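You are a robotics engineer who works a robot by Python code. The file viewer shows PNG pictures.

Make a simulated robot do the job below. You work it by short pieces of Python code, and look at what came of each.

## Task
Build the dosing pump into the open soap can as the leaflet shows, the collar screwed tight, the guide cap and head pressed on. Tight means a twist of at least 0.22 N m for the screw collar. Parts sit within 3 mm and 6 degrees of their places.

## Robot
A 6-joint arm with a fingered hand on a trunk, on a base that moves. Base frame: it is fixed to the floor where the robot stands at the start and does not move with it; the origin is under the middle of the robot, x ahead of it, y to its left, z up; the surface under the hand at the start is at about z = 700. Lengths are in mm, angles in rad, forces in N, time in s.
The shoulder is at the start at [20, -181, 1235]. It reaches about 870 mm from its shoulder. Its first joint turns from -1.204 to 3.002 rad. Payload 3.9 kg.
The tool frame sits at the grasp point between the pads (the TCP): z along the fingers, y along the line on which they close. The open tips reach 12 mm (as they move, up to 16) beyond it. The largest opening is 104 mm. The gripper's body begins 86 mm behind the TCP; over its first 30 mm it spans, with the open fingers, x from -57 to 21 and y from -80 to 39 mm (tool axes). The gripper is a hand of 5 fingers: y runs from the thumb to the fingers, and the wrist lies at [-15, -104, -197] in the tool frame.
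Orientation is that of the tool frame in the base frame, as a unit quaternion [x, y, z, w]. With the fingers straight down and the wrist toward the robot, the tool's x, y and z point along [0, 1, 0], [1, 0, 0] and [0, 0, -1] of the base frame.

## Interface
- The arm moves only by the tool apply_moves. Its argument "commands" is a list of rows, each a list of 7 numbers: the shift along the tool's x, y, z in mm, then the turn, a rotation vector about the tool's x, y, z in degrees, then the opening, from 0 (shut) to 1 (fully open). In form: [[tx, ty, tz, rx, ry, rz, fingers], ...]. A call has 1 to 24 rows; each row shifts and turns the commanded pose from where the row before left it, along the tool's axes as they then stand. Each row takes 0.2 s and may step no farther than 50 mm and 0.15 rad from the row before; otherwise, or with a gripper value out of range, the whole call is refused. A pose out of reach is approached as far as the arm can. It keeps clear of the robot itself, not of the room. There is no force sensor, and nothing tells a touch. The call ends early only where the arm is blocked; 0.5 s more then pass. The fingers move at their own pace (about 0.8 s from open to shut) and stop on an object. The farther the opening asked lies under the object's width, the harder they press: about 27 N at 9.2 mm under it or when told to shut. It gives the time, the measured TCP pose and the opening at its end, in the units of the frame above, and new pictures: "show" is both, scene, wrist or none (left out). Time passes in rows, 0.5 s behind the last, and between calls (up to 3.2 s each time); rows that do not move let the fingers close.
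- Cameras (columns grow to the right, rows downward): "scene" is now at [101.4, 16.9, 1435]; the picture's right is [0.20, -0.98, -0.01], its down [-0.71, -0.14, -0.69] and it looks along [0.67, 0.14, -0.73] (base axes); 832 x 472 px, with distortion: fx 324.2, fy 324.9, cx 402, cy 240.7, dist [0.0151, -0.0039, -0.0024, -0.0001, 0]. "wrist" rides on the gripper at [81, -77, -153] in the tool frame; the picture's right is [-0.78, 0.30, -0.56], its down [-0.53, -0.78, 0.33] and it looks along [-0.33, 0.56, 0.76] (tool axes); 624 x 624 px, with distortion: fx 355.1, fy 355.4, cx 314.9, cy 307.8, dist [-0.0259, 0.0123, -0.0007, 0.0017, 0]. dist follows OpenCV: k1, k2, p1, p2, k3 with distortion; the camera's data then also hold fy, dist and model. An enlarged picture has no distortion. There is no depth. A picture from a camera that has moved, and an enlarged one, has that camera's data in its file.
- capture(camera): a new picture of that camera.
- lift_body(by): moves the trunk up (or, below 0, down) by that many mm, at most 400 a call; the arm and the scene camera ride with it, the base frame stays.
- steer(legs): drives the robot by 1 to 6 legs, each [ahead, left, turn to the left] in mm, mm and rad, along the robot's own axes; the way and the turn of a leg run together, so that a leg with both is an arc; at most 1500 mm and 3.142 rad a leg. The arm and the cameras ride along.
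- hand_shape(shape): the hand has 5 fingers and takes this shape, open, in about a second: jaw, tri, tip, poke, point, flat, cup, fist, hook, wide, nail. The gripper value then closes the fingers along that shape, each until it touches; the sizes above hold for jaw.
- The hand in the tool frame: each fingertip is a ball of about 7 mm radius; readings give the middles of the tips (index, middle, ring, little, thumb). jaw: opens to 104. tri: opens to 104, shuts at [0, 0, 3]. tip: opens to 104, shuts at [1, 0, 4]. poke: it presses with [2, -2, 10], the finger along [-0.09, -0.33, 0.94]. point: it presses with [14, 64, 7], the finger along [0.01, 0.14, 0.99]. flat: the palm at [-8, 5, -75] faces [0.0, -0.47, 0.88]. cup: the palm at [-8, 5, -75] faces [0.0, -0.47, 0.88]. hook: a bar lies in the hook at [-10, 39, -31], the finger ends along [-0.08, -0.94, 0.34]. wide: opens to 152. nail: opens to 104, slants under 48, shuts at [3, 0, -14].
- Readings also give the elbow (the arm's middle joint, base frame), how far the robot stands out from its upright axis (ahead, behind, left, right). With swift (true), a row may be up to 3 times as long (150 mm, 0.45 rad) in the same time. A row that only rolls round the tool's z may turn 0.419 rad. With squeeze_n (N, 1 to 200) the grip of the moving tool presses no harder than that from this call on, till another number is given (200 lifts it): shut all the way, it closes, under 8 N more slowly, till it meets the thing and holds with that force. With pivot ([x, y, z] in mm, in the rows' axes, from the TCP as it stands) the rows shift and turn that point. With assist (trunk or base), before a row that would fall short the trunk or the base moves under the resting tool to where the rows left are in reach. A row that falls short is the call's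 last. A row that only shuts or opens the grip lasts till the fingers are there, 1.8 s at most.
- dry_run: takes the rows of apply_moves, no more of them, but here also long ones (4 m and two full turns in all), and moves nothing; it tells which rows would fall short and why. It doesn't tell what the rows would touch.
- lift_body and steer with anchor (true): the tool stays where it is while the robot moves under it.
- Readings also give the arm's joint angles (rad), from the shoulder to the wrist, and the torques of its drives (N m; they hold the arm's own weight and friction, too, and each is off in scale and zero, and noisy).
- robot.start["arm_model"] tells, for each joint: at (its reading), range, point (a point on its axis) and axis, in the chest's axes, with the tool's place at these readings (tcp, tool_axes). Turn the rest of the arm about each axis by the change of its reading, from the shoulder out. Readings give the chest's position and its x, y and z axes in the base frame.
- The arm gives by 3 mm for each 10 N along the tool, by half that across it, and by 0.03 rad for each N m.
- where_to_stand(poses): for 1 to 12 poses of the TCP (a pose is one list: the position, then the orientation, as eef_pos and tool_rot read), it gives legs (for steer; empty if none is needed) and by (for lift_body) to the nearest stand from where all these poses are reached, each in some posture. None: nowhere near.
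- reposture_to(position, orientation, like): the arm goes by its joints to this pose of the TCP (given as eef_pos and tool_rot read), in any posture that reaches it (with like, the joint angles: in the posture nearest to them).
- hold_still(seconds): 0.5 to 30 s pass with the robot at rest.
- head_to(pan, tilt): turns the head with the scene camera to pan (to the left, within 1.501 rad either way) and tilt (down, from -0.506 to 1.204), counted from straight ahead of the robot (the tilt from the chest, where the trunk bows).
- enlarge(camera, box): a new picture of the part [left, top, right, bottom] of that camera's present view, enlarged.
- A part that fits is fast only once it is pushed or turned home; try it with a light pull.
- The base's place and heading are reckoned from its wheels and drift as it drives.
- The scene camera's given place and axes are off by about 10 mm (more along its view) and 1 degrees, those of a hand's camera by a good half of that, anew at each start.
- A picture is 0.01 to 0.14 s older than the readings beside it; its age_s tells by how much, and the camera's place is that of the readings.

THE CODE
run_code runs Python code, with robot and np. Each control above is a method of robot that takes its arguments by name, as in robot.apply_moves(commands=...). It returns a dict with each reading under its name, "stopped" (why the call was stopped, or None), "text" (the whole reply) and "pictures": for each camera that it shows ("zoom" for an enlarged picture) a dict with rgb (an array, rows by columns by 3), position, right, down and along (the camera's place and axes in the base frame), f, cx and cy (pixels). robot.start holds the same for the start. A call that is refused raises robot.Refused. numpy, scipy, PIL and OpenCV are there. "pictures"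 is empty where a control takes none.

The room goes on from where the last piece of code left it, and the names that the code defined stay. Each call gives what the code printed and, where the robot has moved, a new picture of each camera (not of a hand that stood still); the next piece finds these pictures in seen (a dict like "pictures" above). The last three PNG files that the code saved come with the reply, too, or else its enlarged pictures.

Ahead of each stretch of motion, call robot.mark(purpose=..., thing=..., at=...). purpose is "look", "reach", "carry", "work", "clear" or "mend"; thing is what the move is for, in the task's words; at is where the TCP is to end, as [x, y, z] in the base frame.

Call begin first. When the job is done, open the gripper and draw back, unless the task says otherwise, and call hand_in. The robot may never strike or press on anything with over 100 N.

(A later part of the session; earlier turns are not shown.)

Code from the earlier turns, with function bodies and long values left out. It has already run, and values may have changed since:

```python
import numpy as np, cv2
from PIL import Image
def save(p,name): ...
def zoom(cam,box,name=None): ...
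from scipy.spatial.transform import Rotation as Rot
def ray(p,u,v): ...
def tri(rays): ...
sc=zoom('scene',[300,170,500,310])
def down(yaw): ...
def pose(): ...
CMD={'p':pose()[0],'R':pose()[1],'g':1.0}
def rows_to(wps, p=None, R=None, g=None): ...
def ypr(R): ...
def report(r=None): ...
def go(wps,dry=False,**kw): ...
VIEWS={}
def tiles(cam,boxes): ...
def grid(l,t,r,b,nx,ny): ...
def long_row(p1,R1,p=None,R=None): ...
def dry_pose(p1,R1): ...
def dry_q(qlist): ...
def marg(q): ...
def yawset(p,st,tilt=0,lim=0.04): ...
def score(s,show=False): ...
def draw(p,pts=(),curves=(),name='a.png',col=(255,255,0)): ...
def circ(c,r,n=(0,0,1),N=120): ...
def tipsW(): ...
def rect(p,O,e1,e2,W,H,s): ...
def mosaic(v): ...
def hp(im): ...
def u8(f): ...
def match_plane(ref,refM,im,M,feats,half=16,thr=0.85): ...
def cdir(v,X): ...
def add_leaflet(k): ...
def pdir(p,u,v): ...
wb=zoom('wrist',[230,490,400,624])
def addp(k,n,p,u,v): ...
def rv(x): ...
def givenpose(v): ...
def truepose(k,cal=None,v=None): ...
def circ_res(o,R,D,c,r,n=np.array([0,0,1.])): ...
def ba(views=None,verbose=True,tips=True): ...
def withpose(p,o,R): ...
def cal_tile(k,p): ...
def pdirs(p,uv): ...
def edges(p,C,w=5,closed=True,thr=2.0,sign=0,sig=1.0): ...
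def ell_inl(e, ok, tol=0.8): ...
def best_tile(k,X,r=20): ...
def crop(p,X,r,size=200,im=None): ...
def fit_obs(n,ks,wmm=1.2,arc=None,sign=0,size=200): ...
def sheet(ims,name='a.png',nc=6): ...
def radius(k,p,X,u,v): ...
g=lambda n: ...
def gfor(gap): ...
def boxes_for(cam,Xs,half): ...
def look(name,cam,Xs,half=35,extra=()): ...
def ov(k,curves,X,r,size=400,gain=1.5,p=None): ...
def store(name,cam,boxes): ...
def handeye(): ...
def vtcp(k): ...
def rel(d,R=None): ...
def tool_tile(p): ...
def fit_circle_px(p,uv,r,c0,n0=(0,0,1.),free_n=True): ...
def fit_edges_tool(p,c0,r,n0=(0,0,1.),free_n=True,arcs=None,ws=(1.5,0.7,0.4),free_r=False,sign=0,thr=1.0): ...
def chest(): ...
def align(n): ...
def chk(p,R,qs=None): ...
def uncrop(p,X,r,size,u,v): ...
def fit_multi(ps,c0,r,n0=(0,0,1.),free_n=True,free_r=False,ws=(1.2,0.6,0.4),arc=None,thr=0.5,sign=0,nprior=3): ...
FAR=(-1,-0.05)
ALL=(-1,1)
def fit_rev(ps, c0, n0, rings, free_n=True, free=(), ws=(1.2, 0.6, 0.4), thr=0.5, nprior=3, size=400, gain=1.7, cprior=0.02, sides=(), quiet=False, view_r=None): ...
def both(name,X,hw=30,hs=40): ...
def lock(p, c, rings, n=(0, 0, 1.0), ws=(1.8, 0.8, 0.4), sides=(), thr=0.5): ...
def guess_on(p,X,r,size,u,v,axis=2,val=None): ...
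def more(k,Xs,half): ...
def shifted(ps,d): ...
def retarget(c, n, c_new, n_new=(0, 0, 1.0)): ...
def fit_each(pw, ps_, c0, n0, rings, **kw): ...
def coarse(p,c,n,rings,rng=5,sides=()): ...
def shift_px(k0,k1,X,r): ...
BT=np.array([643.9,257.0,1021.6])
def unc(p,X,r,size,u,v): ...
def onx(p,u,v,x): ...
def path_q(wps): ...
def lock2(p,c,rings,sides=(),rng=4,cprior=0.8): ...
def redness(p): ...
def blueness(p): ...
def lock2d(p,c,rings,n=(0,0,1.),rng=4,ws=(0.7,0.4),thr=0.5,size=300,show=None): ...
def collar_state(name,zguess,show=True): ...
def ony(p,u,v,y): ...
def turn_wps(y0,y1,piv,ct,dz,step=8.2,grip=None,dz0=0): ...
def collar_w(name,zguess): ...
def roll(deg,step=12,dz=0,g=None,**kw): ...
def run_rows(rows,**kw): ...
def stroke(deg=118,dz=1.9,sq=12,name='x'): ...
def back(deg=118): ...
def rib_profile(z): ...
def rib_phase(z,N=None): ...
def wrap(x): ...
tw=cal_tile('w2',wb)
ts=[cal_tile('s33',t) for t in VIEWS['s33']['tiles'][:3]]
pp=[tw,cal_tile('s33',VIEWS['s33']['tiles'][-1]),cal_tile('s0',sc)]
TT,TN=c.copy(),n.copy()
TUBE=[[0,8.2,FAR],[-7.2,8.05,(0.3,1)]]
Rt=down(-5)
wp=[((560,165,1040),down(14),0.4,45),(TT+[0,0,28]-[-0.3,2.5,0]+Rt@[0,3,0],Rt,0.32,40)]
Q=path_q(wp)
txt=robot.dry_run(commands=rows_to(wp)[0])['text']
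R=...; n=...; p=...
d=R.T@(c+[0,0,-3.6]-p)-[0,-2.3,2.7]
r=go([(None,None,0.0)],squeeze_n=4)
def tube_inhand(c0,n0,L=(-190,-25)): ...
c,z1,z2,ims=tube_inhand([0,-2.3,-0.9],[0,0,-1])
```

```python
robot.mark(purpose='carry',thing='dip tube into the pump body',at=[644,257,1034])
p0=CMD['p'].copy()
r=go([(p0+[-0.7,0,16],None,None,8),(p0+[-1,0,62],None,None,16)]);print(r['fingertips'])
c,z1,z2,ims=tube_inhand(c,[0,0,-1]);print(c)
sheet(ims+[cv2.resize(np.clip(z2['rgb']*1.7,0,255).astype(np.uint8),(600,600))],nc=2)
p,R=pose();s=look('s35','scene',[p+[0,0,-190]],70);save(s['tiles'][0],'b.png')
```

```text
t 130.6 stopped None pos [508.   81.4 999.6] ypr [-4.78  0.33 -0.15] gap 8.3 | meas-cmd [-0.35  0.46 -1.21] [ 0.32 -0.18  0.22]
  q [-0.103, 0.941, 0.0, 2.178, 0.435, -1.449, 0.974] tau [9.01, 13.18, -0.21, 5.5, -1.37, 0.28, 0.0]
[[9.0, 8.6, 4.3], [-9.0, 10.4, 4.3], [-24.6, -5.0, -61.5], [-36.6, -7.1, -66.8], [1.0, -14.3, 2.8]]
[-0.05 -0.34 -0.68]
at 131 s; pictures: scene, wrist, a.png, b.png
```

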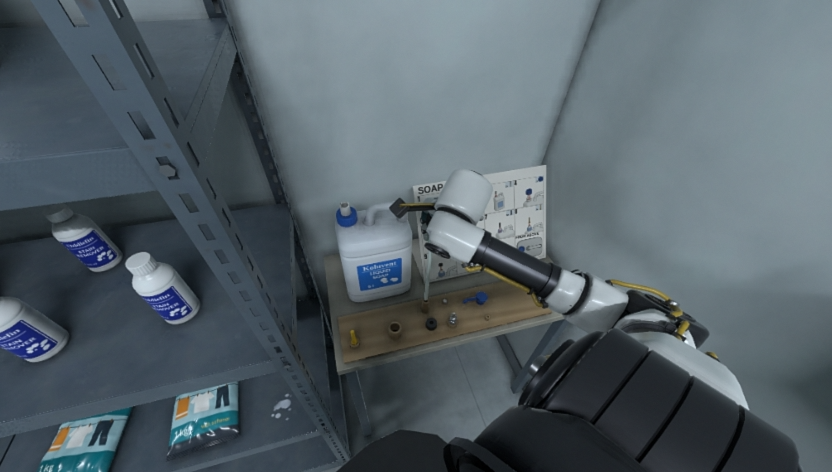

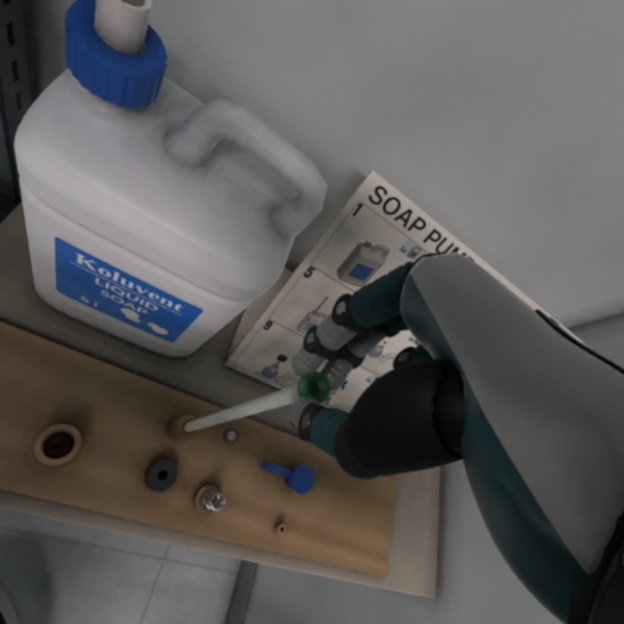

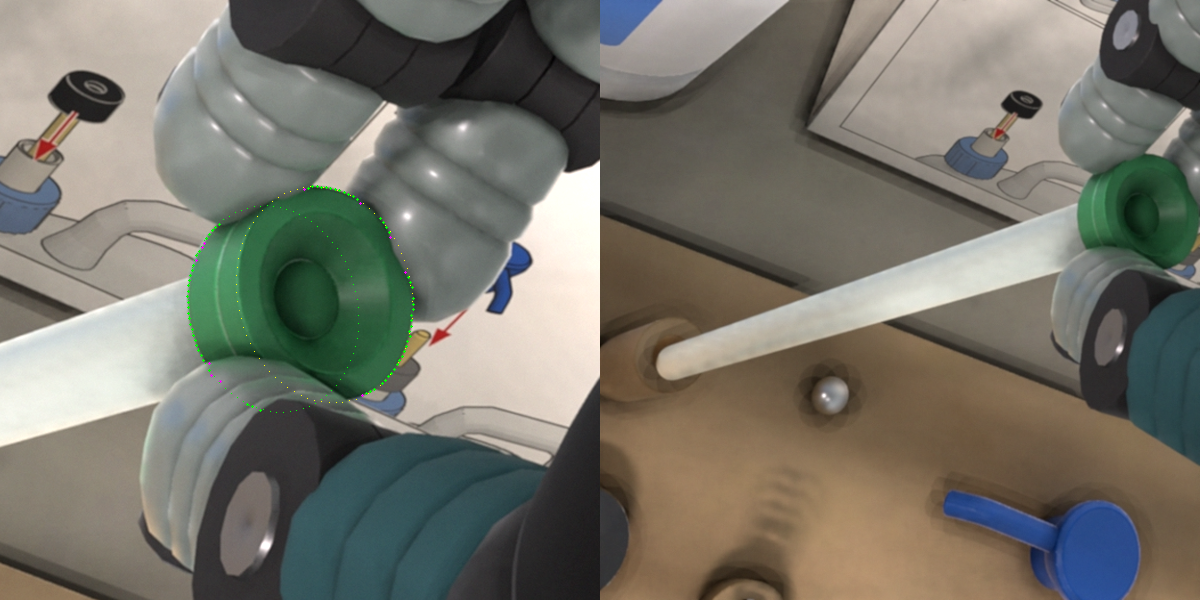

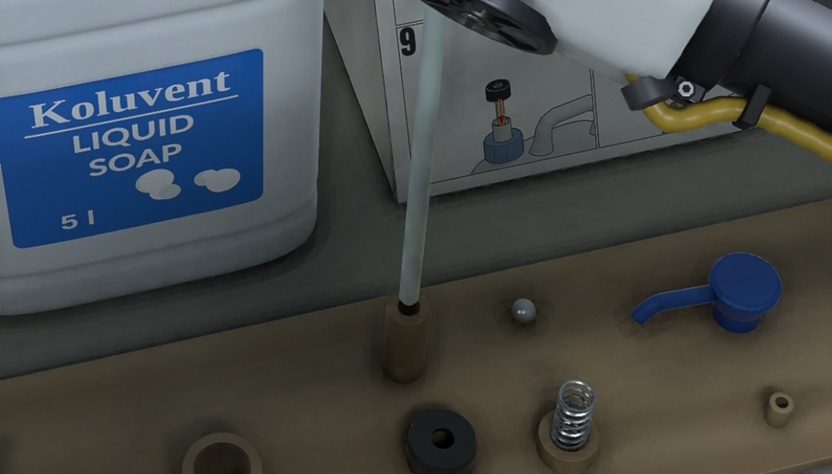

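```python
VIEWS['w35']=dict(cam='wrist',full=robot.capture(camera='wrist')['pictures']['wrist'],tcp=pose(),tiles=[])
ow,Rw=truepose('w35');p,R=vtcp('w35')
tipw,e=tri([ray(withpose(z2,ow,Rw),74,378),ray(cal_tile('s35',s['tiles'][0]),409,297)])
top=p+R@c;print('tip',tipw,e,'top',top,'L',np.linalg.norm(top-tipw),'dir',(top-tipw)/np.linalg.norm(top-tipw))
Rt2=down(30)
wp=[((520,76,1030),None,None,32),((572,66,1095),down(-3),None,36),((640,66,1205),down(2),None,38),((662,95,1262),down(6),None,34),((660,190,1268),down(20),None,34),((644.4,255.5,1264),Rt2,None,25)]
Q=path_q(wp);print(len(Q));print(Q[:,[0,1,2,4,7,9,10]])
print(robot.dry_run(commands=rows_to(wp)[0])['text'][:200])
Image.new('RGB',(8,8)).save('n.png')
```

```text
tip [503.41  83.48 770.2 ] [0.1, 0.1] top [ 507.95   81.95 1000.12] L 229.9766530813995 dir [ 0.02 -0.01  1.  ]
16
[[ 520.     76.   1030.      1.     -1.48    0.      0.36]
 [ 537.33   72.67 1051.67    0.99   -1.53    0.      0.4 ]
 [ 554.67   69.33 1073.33    0.96   -1.59    0.      0.42]
 [ 572.     66.   1095.      0.91   -1.65    0.      0.36]
 [ 589.     66.   1122.5     0.85   -1.73    0.      0.28]
 [ 606.     66.   1150.      0.79   -1.79    0.      0.22]
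 [ 623.     66.   1177.5     0.73   -1.84    0.      0.17]
 [ 640.     66.   1205.      0.67   -1.87    0.      0.14]
 [ 651.     80.5  1233.5     0.59   -1.9     0.      0.11]
 [ 662.     95.   1262.      0.53   -1.91    0.      0.1 ]
 [ 661.33  126.67 1264.      0.47   -1.92    0.      0.09]
 [ 660.67  158.33 1266.      0.41   -1.92    0.      0.08]
 [ 660.    190.   1268.      0.35   -1.92    0.      0.09]
 [ 654.8   211.83 1266.67    0.31   -1.93    0.      0.08]
 [ 649.6   233.67 1265.33    0.28   -1.94    0.      0.07]
 [ 644.4   255.5  1264.      0.24   -1.94    0.      0.06]]
every row is in reach
fingertips at the last pose, as now bent (base frame): [[646.0, 269.0, 1261.0], [656.0, 253.0, 1261.0], [650.0, 232.0, 1327.0], [654.0, 221.0, 1332.0], [630.0, 249.0, 1262.0]]
at 131 s; pictures: scene, wrist, n.png
```

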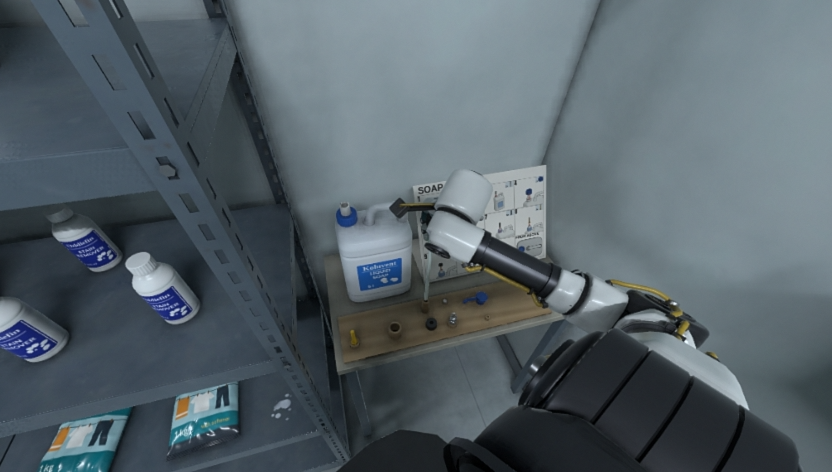

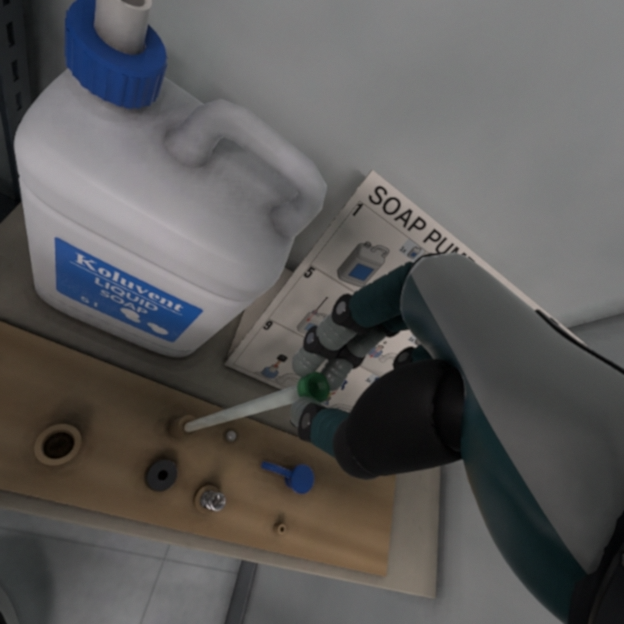

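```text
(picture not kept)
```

```python
r=go(wp);print(r['fingertips'])
c,z1,z2,ims=tube_inhand(c,[0,0,-1]);print(c)
pw,ps_=both('36',BT+[0,0,8],34,40)
sheet([np.clip(pw['rgb']*1.6,0,255).astype(np.uint8),ov(None,[circ(BT,12)],BT+[0,0,8],40,624,1.5,ps_)],nc=2)
```

```text
t 134.9 stopped None pos [ 643.1  257.5 1264.6] ypr [29.74 -0.04 -0.16] gap 8.4 | meas-cmd [-1.3  2.   0.6] [ 0.04 -0.16 -0.26]
  q [1.213, 0.236, 0.0, 1.401, 0.274, -1.965, -0.093] tau [22.97, 3.05, 0.06, 6.6, -0.22, 0.49, 0.03]
[[7.7, 9.0, 5.0], [-9.0, 10.4, 4.3], [-24.6, -5.0, -61.5], [-36.6, -7.1, -66.8], [1.0, -14.3, 2.8]]
[-0.65 -0.41 -0.71]
at 135 s; pictures: scene, wrist, a.png
```

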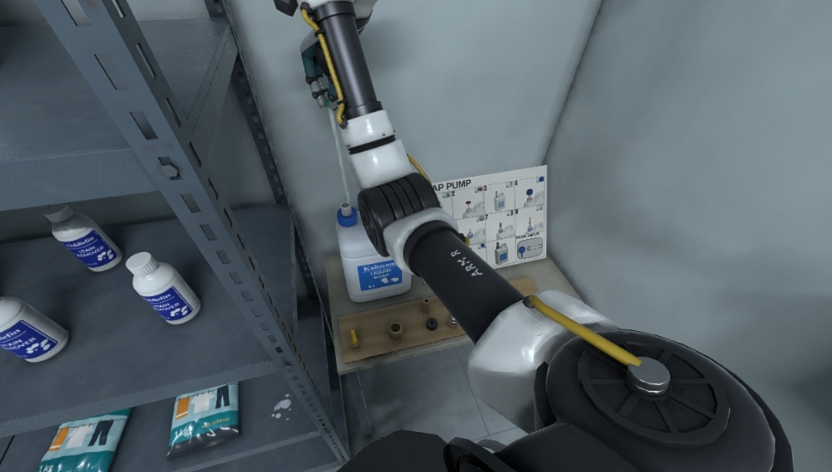

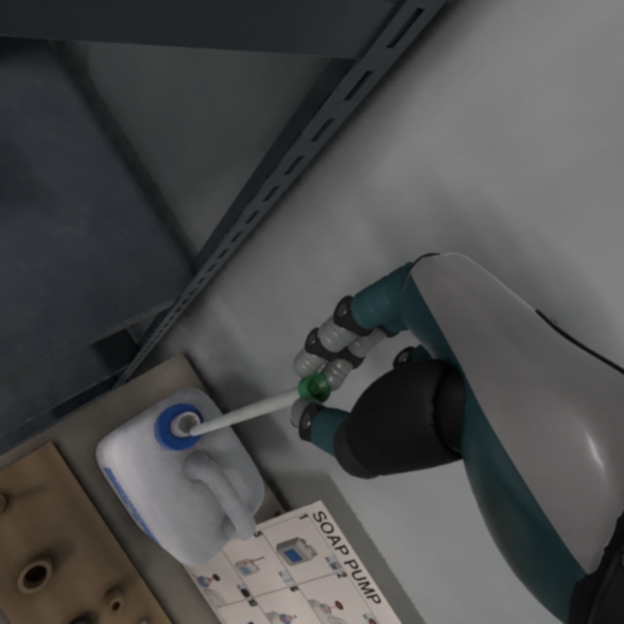

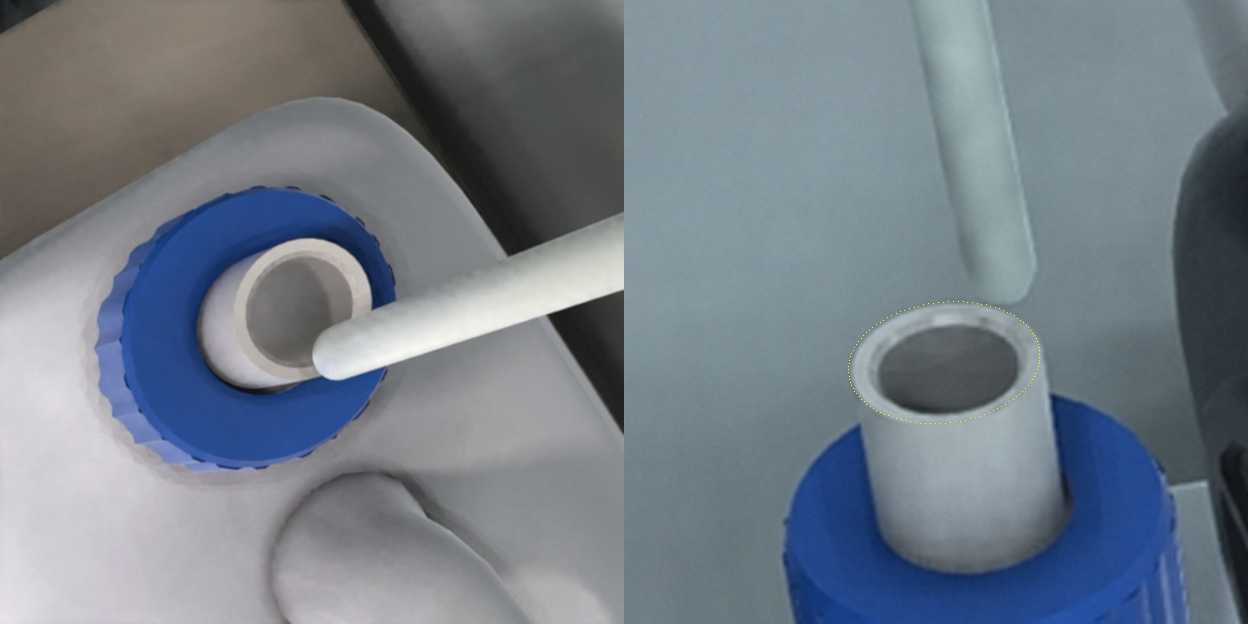

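```python
TOP=[[0,12,ALL]]
def locks(pw,ps_):
    qw,i1=lock2d(pw,BT,TOP,rng=4,thr=1,size=300);qs,i2=lock2d(ps_,BT,TOP,rng=2,thr=1,size=300);return qw,qs
qw,qs=locks(pw,ps_)
tip0,e=tri([ray(qw,330,360),unc(ps_,BT+[0,0,8],40,624,1005-624,289)]);print(tip0-BT,e)
p,R=vtcp('w36');top=p+R@c+(qw['position']-pw['position']);n0=(top-tip0)/np.linalg.norm(top-tip0)
tip,n,fr,ims=fit_rev([qw,qs],tip0,n0,[[0,2.9,(0.3,1)]],sides=[[6,40,4.55]],free=[('r',0,1)],free_n=False,ws=(1.2,0.6,0.4),size=500,view_r=32,thr=0.3)
print('tip',tip-BT,'top',top-BT,'L',np.linalg.norm(top-tip));sheet(ims,nc=2)
```

```text
lock [-0.83 -1.03 -0.12] inl 99 / 100
lock [0.23 0.4  0.28] inl 84 / 85
[-4.42 -8.7  13.52] [0.1, 0.1]
fit [ 641.08  248.67 1035.67] n [0.015, 0.037, 0.999] free [4.4] rms 0.28 inl 156 / 171
tip [-2.82 -8.33 14.07] top [ -1.02  -0.27 242.89] L 228.96435494016674
at 135 s; pictures: a.png
```

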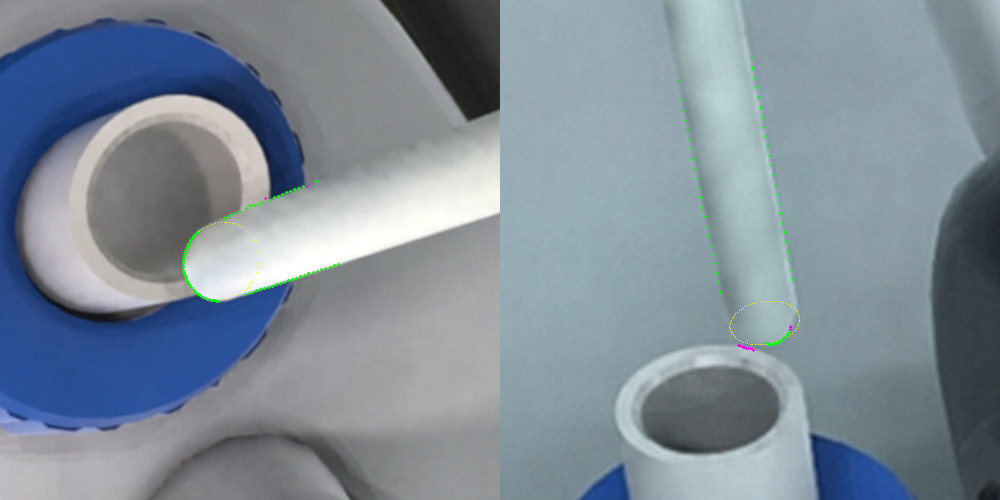

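```python
n0=(top-tip)/np.linalg.norm(top-tip)
p1,R1=retarget(top,n0,BT+[0,0,235])
r=go([(p1,R1,None,4,1.1)])
def tip_meas(name,zg):
    pw,ps_=both(name,BT+[0,0,8],34,40);qw,qs=locks(pw,ps_)
    return pw,ps_,qw,qs
pw,ps_,qw,qs=tip_meas('37',5)
cs=[circ(BT+[0,0,z],4.55) for z in(6,30)]
sheet([ov(None,cs,BT+[0,0,8],30,560,1.6,q) for q in(qw,qs)],nc=2)
```

```text
t 135.8 stopped None pos [ 644.1  256.1 1256.5] ypr [29.86  1.42 -1.3 ] gap 8.4 | meas-cmd [-1.31  0.33  0.36] [-0.14  0.03 -0.16]
  q [1.18, 0.257, 0.0, 1.431, 0.319, -1.943, -0.066] tau [23.74, 2.63, 0.28, 6.15, -0.3, 0.62, 0.0]
lock [-0.05 -0.23  0.01] inl 108 / 110
lock [0.22 0.29 0.27] inl 69 / 72
at 136 s; pictures: scene, wrist, a.png
```

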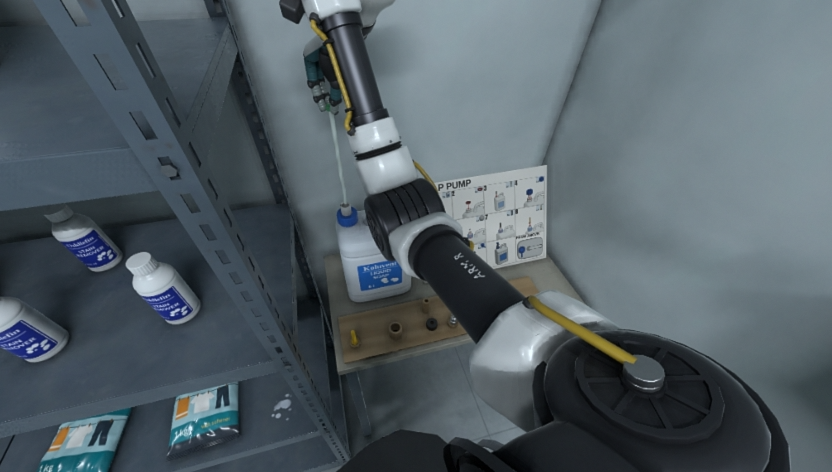

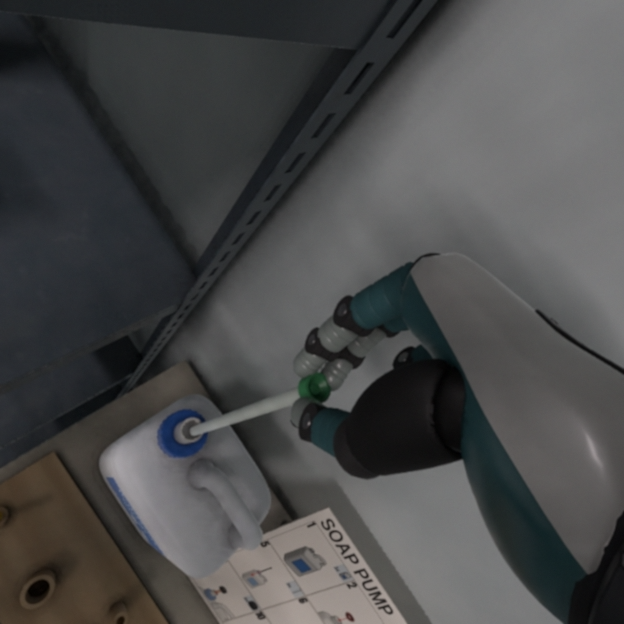

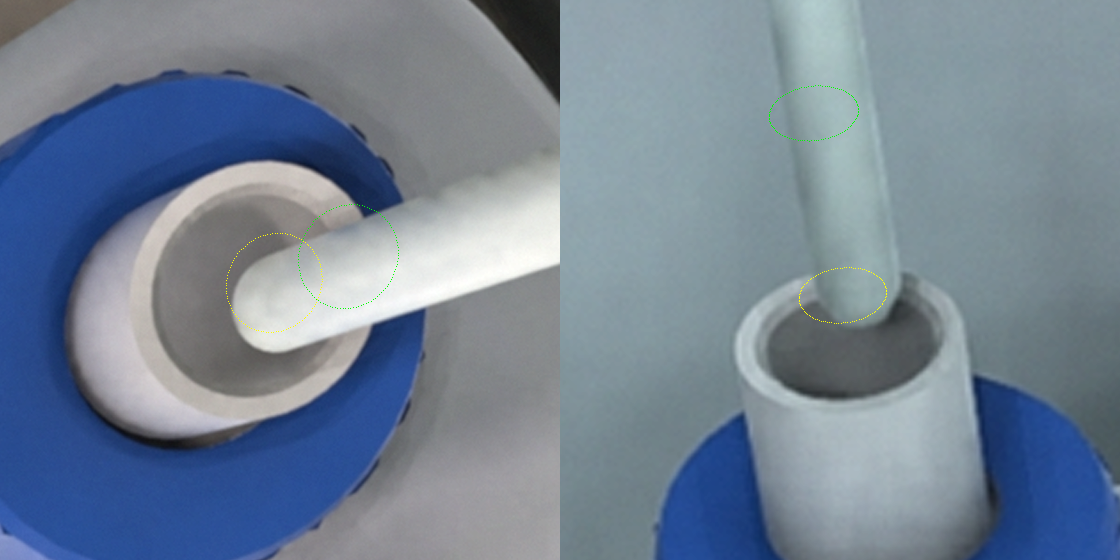

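```python
p0=CMD['p'].copy();R1=Rot.from_euler('x',0.3,degrees=True).as_matrix()@CMD['R']
r=go([(p0+[0.2,0.6,-10],R1,None,10),(p0+[0.2,0.6,-72],R1,None,21)])
def tube_axis(name,c):
    pw,ps_=both(name,BT+[0,0,10],40,45);qw,qs=locks(pw,ps_)
    c,z1,z2,_=tube_inhand(c,[0,0,-1]);p,R=vtcp('w'+name);top=p+R@c+(qw['position']-pw['position'])
    n0=(top-BT)/np.linalg.norm(top-BT)
    b,n,fr,ims=fit_rev([qw,qs],BT,n0,[],sides=[[14,44,4.55]],free_n=False,ws=(3,1.5,0.6,0.4),size=500,view_r=36,thr=0.3,quiet=True,cprior=0.05)
    b=b+n0*(BT[2]-b[2]);n=(top-b)/np.linalg.norm(top-b)
    print('head in tool',c,'top',top-BT,'at rim',b-BT,'at bottom hole',b-90*n-BT);sheet(ims,nc=2);return c,top,b,n
c,top,b,n=tube_axis('38',c)
```

```text
t 137.3 stopped None pos [ 643.9  255.6 1184.3] ypr [30.28  1.94 -1.53] gap 8.4 | meas-cmd [-1.71 -0.77  0.16] [0.13 0.09 0.26]
  q [0.991, 0.284, 0.0, 1.525, 0.368, -1.84, -0.049] tau [22.67, 4.3, 0.12, 6.74, -0.32, 0.69, -0.06]
lock [ 0.34 -0.5   0.16] inl 100 / 101
lock [0.22 0.28 0.27] inl 62 / 62
head in tool [-0.58 -0.47 -0.89] top [ -0.1   -1.75 163.58] at rim [-0.08 -1.21 -0.  ] at bottom hole [ -0.08  -0.91 -90.  ]
at 137 s; pictures: scene, wrist, a.png
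```

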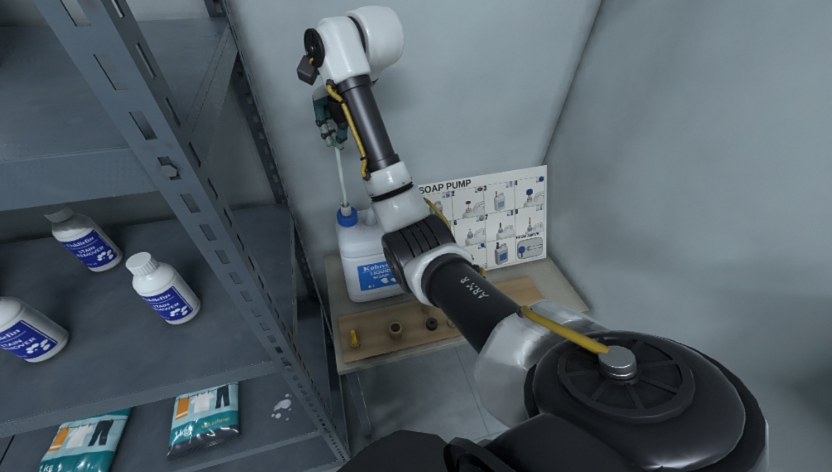

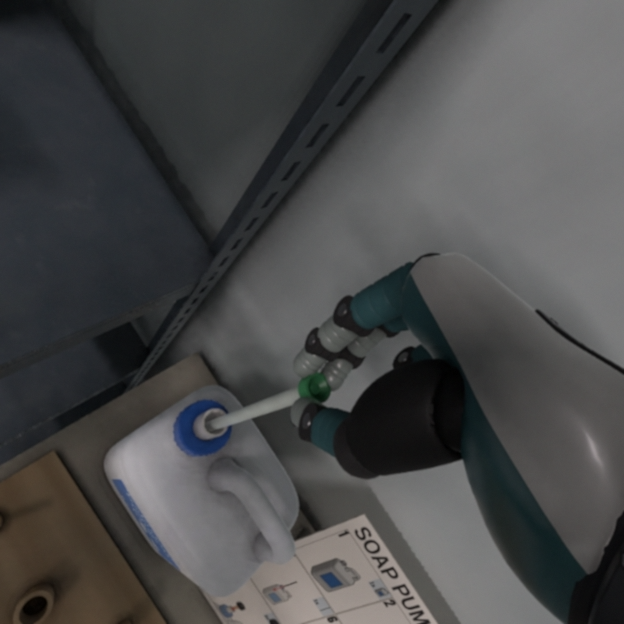

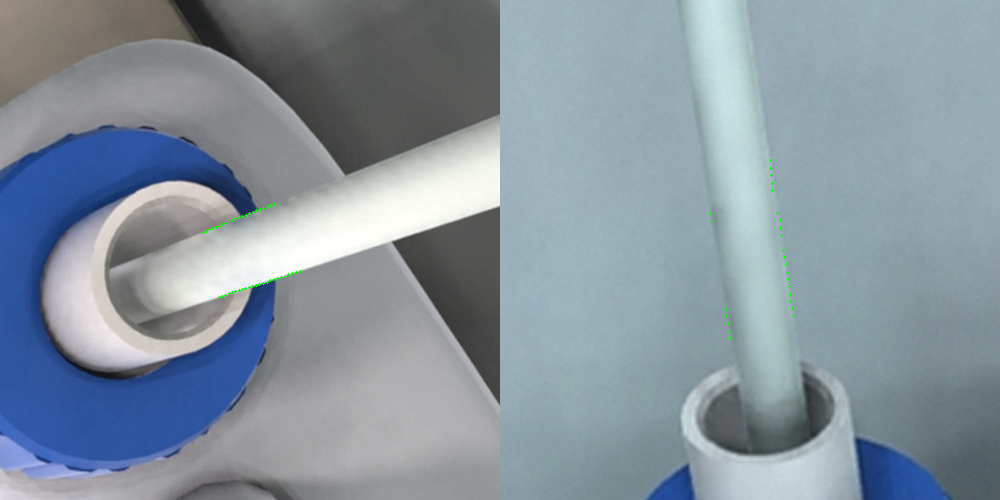

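```python
p0=CMD['p'].copy()
r=go([(p0+[0.1,1.1,-10],None,None,10),(p0+[0.1,1.1,-25],None,None,5)])
c_,z1,z2,ims=tube_inhand(c,[0,0,-1]);print(c_)
if abs(c_[2]-c[2])<1.2:
    r=go([(p0+[0.1,1.1,-42],None,None,6)])
    c,top,b,n=tube_axis('39',c_)
else: sheet(ims,nc=1)
```

```text
t 138.7 stopped None pos [ 643.3  259.2 1159.7] ypr [30.28  1.84 -1.59] gap 8.4 | meas-cmd [-2.41  1.73  0.56] [ 0.07 -0.    0.26]
  q [0.937, 0.279, 0.0, 1.534, 0.365, -1.796, -0.051] tau [21.92, 4.82, 0.08, 7.67, -0.36, 0.47, 0.04]
[-0.54 -0.52 -0.98]
t 140.8 stopped None pos [ 644.9  258.1 1142.8] ypr [30.18  1.94 -1.53] gap 8.4 | meas-cmd [-0.81  0.63  0.66] [0.13 0.1  0.16]
  q [0.901, 0.284, 0.0, 1.539, 0.368, -1.765, -0.051] tau [21.71, 5.14, 0.18, 7.34, -0.34, 0.68, -0.08]
lock [-0.28 -0.43 -0.06] inl 101 / 102
lock [0.27 0.1  0.33] inl 69 / 74
head in tool [-0.65 -0.42 -0.78] top [  1.    -0.03 121.66] at rim [ 3.7  -0.81 -0.  ] at bottom hole [  5.7   -1.38 -89.98]
at 141 s; pictures: scene, wrist, a.png
```

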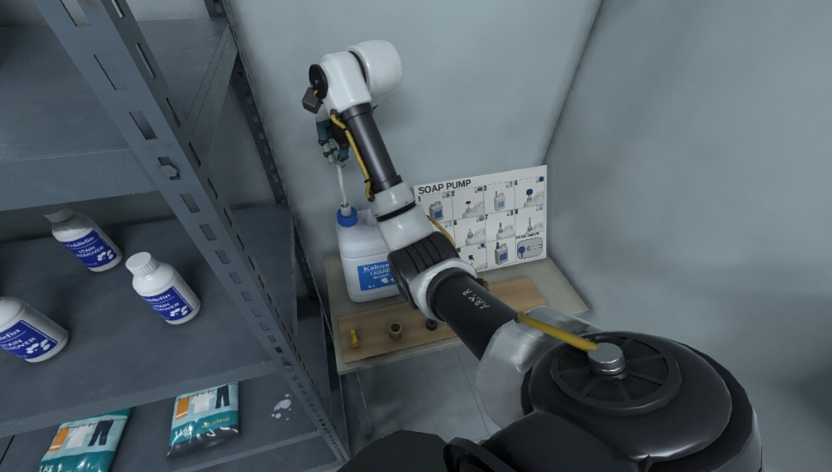

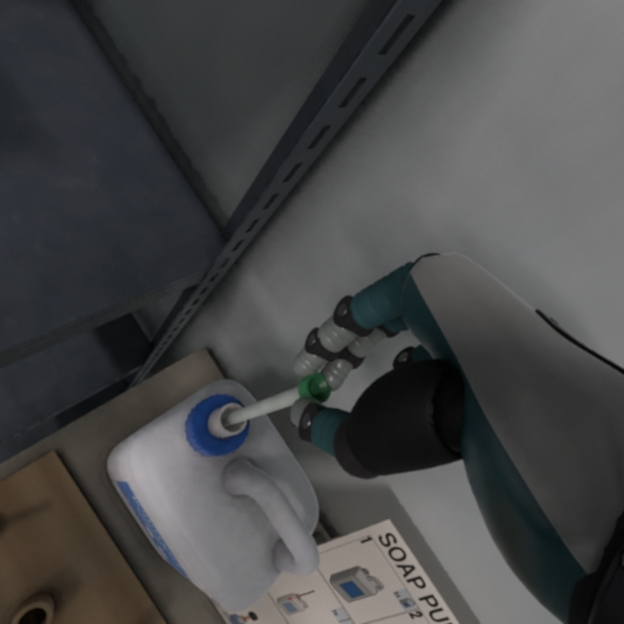

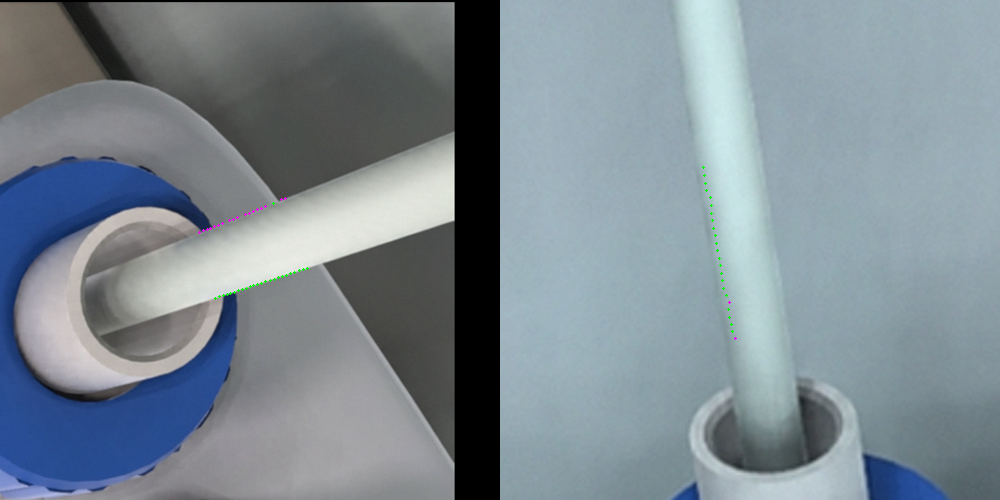

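```python
p0=CMD['p'].copy()
r=go([(p0+[-0.5,0,-85],None,None,22),(p0+[-0.5,0,-102],None,None,9)])
def head_meas(name,zg):
    pw,ps_=both(name,BT+[0,0,6],26,36)
    RN=[[0,12,(0.0,1)],[0,10.1,(0.2,1)]]
    qw,i1=lock2d(pw,BT,[[0,12,ALL]],rng=3,thr=1,size=300);qs,i2=lock2d(ps_,BT,[[0,12,ALL]],rng=1.5,thr=1,size=300)
    p,R=vtcp('w'+name);c0=coarse(qw,p+R@c+(qw['position']-pw['position']),[0,0,1],TUBE,2.5)
    h,n,fr,ims=fit_rev([qw,qs],c0,[0,0,1],TUBE,free_n=False,ws=(1.0,0.5,0.3),size=560,view_r=30,thr=0.5,cprior=0.3,quiet=True)
    print('head-BT',h-BT)
    sheet([ov(None,[circ(BT,12),circ(h,8.2),circ(h-[0,0,7.2],8.05)],BT+[0,0,6],28,560,1.6,q) for q in(qw,qs)],nc=2);return h
h=head_meas('40',19)
```

```text
t 142.5 stopped None pos [ 643.2  257.1 1040.8] ypr [30.38  1.89 -1.69] gap 8.8 | meas-cmd [-2.01 -0.37  0.66] [ 0.17 -0.06  0.35]
  q [0.703, 0.279, 0.0, 1.518, 0.365, -1.548, -0.075] tau [21.29, 5.14, 0.12, 8.94, -0.62, 0.58, 0.04]
lock [1.12 0.16 0.65] inl 47 / 63
lock [-0.25  1.86 -0.34] inl 50 / 62
head-BT [ 0.38  0.71 20.17]
at 143 s; pictures: scene, wrist, a.png
```

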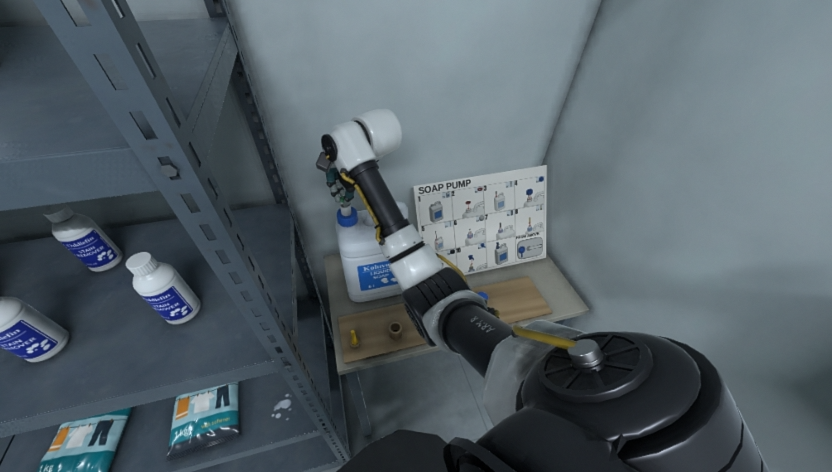

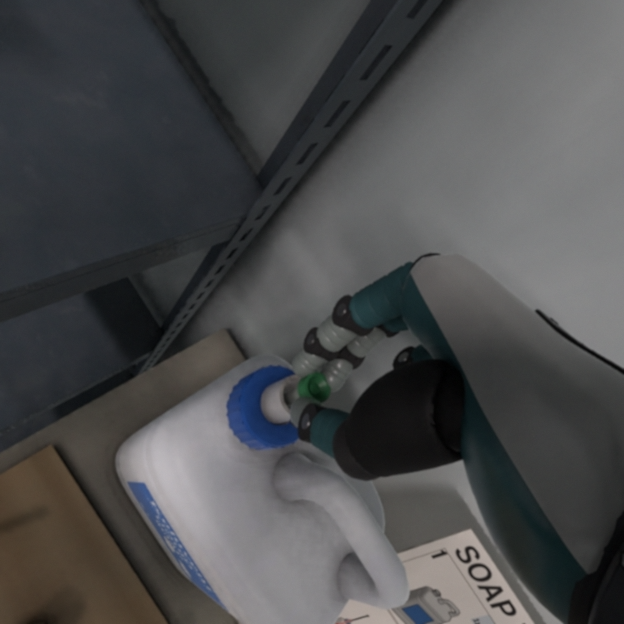

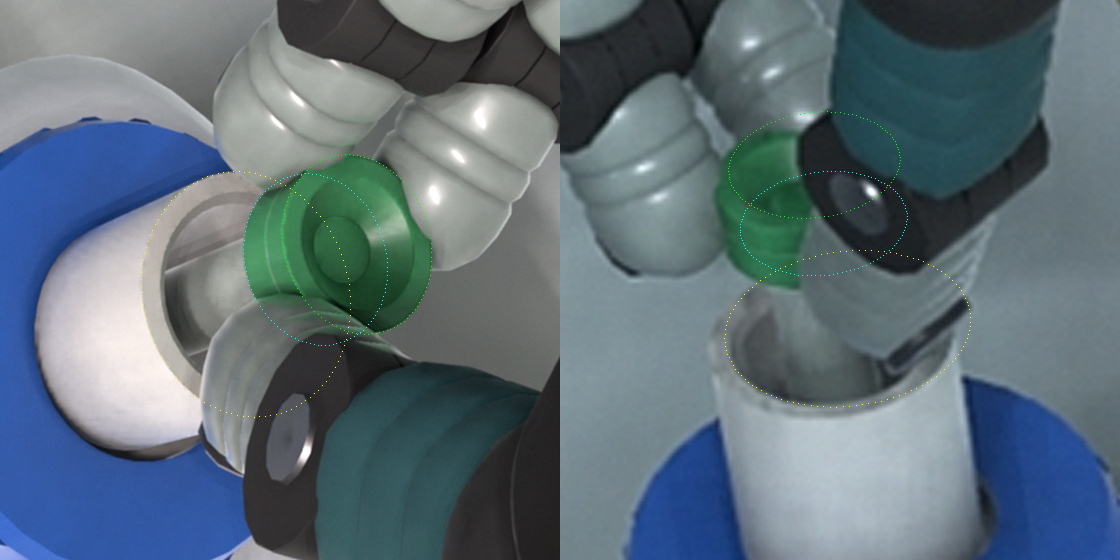

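```python
SLOCK=np.array([0.22,0.29,0.27])
pw=cal_tile('w40',VIEWS['w40']['tiles'][0]);ps_=cal_tile('s40',VIEWS['s40']['tiles'][0])
qw,_=lock2d(pw,BT,[[0,12,ALL]],rng=3,thr=1);qs=shifted([ps_],SLOCK)[0]
def greenness(p):
    f=p['rgb'].astype(np.float32);x=np.clip((f[...,1]-f[...,0])/(f[...,1]+f[...,0]+10)*500,0,255)
    q={k:v for k,v in p.items() if not k.startswith('_sm')};q['rgb']=np.repeat(x[...,None],3,2).astype(np.uint8);return q
h,n,fr,ims=fit_rev([greenness(qw),greenness(qs)],h,[0,0,1],TUBE,free_n=False,ws=(1.6,0.8,0.4),size=560,view_r=30,thr=4,cprior=0.05)
print('head-BT',h-BT)
sheet([ov(None,[circ(BT,12),circ(h,8.2),circ(h-[0,0,7.2],8.05)],BT+[0,0,6],28,560,1.6,q) for q in(qw,qs)],nc=2)
```

```text
lock [1.12 0.16 0.65] inl 47 / 63
fit [ 644.77  257.56 1041.05] n [0.0, 0.0, 1.0] free [] rms 0.41 inl 126 / 137
head-BT [ 0.87  0.56 19.45]
at 143 s; pictures: a.png
```

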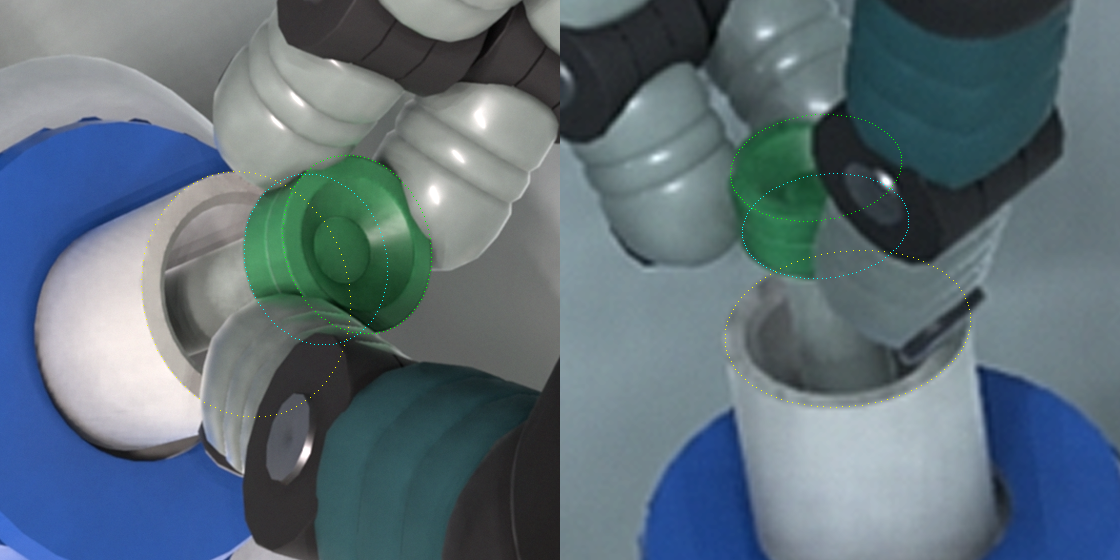

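```python
p0=CMD['p'].copy()
r=go([(p0+[-0.7,-0.6,-7.4],None,None,4)])
pw,ps_=both('41',BT+[0,0,6],26,36)
HOLE=[[0,12,(0.2,1)],[-24.2,24.05,(0.1,1)]]
qw,i1=lock2d(pw,BT,[[0,12,(0.2,1)]],rng=2.5,thr=1);qs=shifted([ps_],SLOCK)[0]
h,n,fr,ims=fit_rev([greenness(qw),greenness(qs)],BT+[0,0,12.2],[0,0,1],TUBE,free_n=False,ws=(1.8,0.8,0.4),size=560,view_r=30,thr=4,cprior=0.05)
print('head-BT',h-BT)
sheet([ov(None,[circ(BT,12),circ(h,8.2),circ(h-[0,0,7.2],8.05)],BT+[0,0,6],28,560,1.6,q) for q in(qw,qs)],nc=2)
```

```text
t 143.3 stopped None pos [ 644.6  259.1 1033.5] ypr [30.28  1.94 -1.53] gap 8.8 | meas-cmd [0.09 2.23 0.76] [0.13 0.09 0.26]
  q [0.693, 0.279, 0.0, 1.51, 0.365, -1.529, -0.079] tau [20.48, 5.53, -0.04, 8.45, -0.55, 0.68, -0.06]
lock [-0.03 -0.8   0.14] inl 27 / 35
fit [ 645.2   257.37 1033.55] n [0.0, 0.0, 1.0] free [] rms 0.43 inl 128 / 146
head-BT [ 1.3   0.37 11.95]
at 145 s; pictures: scene, wrist, a.png
```

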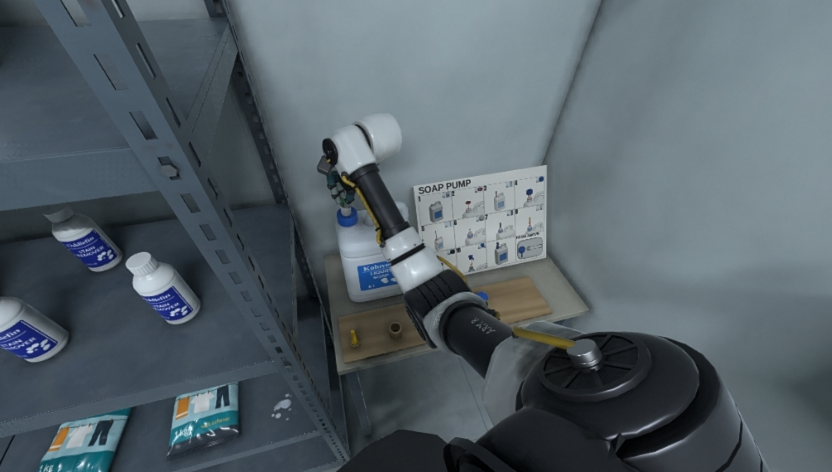

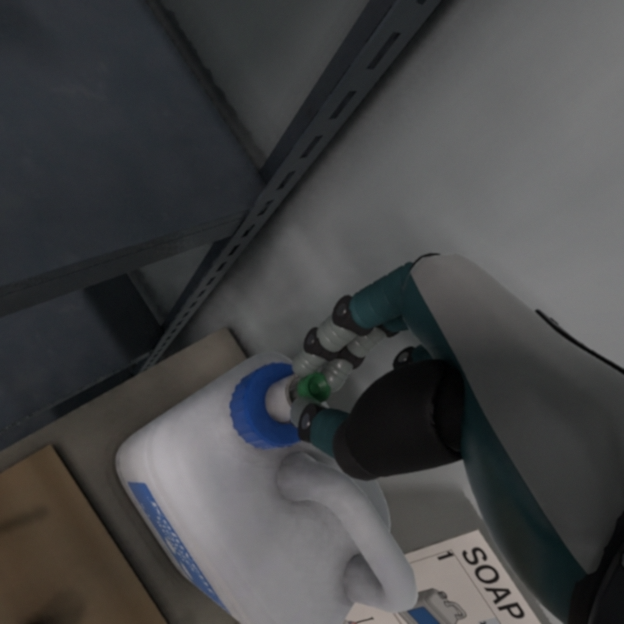

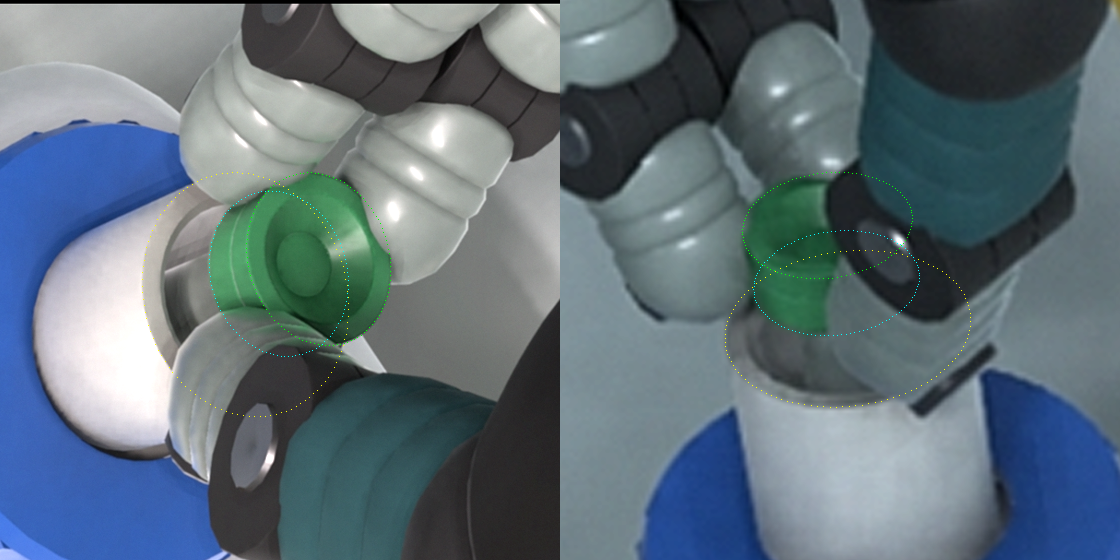

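```python
p0=CMD['p'].copy()
r=go([(p0+[-1.3,-0.3,-0.3],None,None,4),(None,None,None)])
robot.mark(purpose='clear',thing='dip tube',at=[float(p0[0]),float(p0[1]),1050.])
r=go([(None,None,0.18),(None,None,0.18),(None,None,0.18)]);print(r['fingertips'])
pw,ps_=both('42',BT+[0,0,6],26,36)
sheet([ov(None,[circ(BT,12)],BT+[0,0,6],28,560,1.6,q) for q in(pw,ps_)],nc=2)
```

```text
t 145.5 stopped None pos [ 642.8  256.3 1032.8] ypr [30.28  1.94 -1.53] gap 7.4 | meas-cmd [-0.41 -0.27  0.36] [0.13 0.09 0.26]
  q [0.686, 0.281, 0.0, 1.522, 0.367, -1.532, -0.077] tau [20.39, 5.81, -0.11, 8.85, -0.45, 0.59, 0.04]
t 147.3 stopped None pos [ 642.9  256.4 1033. ] ypr [30.28  1.94 -1.53] gap 17.8 | meas-cmd [-0.31 -0.17  0.56] [0.13 0.09 0.26]
  q [0.688, 0.281, 0.0, 1.52, 0.367, -1.532, -0.077] tau [20.42, 5.1, 0.17, 8.64, -0.57, 0.6, -0.02]
[[7.6, 16.2, 3.5], [-8.8, 16.4, 4.0], [-25.0, -6.1, -55.6], [-37.0, -8.1, -63.3], [-1.0, -17.3, 3.2]]
at 147 s; pictures: scene, wrist, a.png
```

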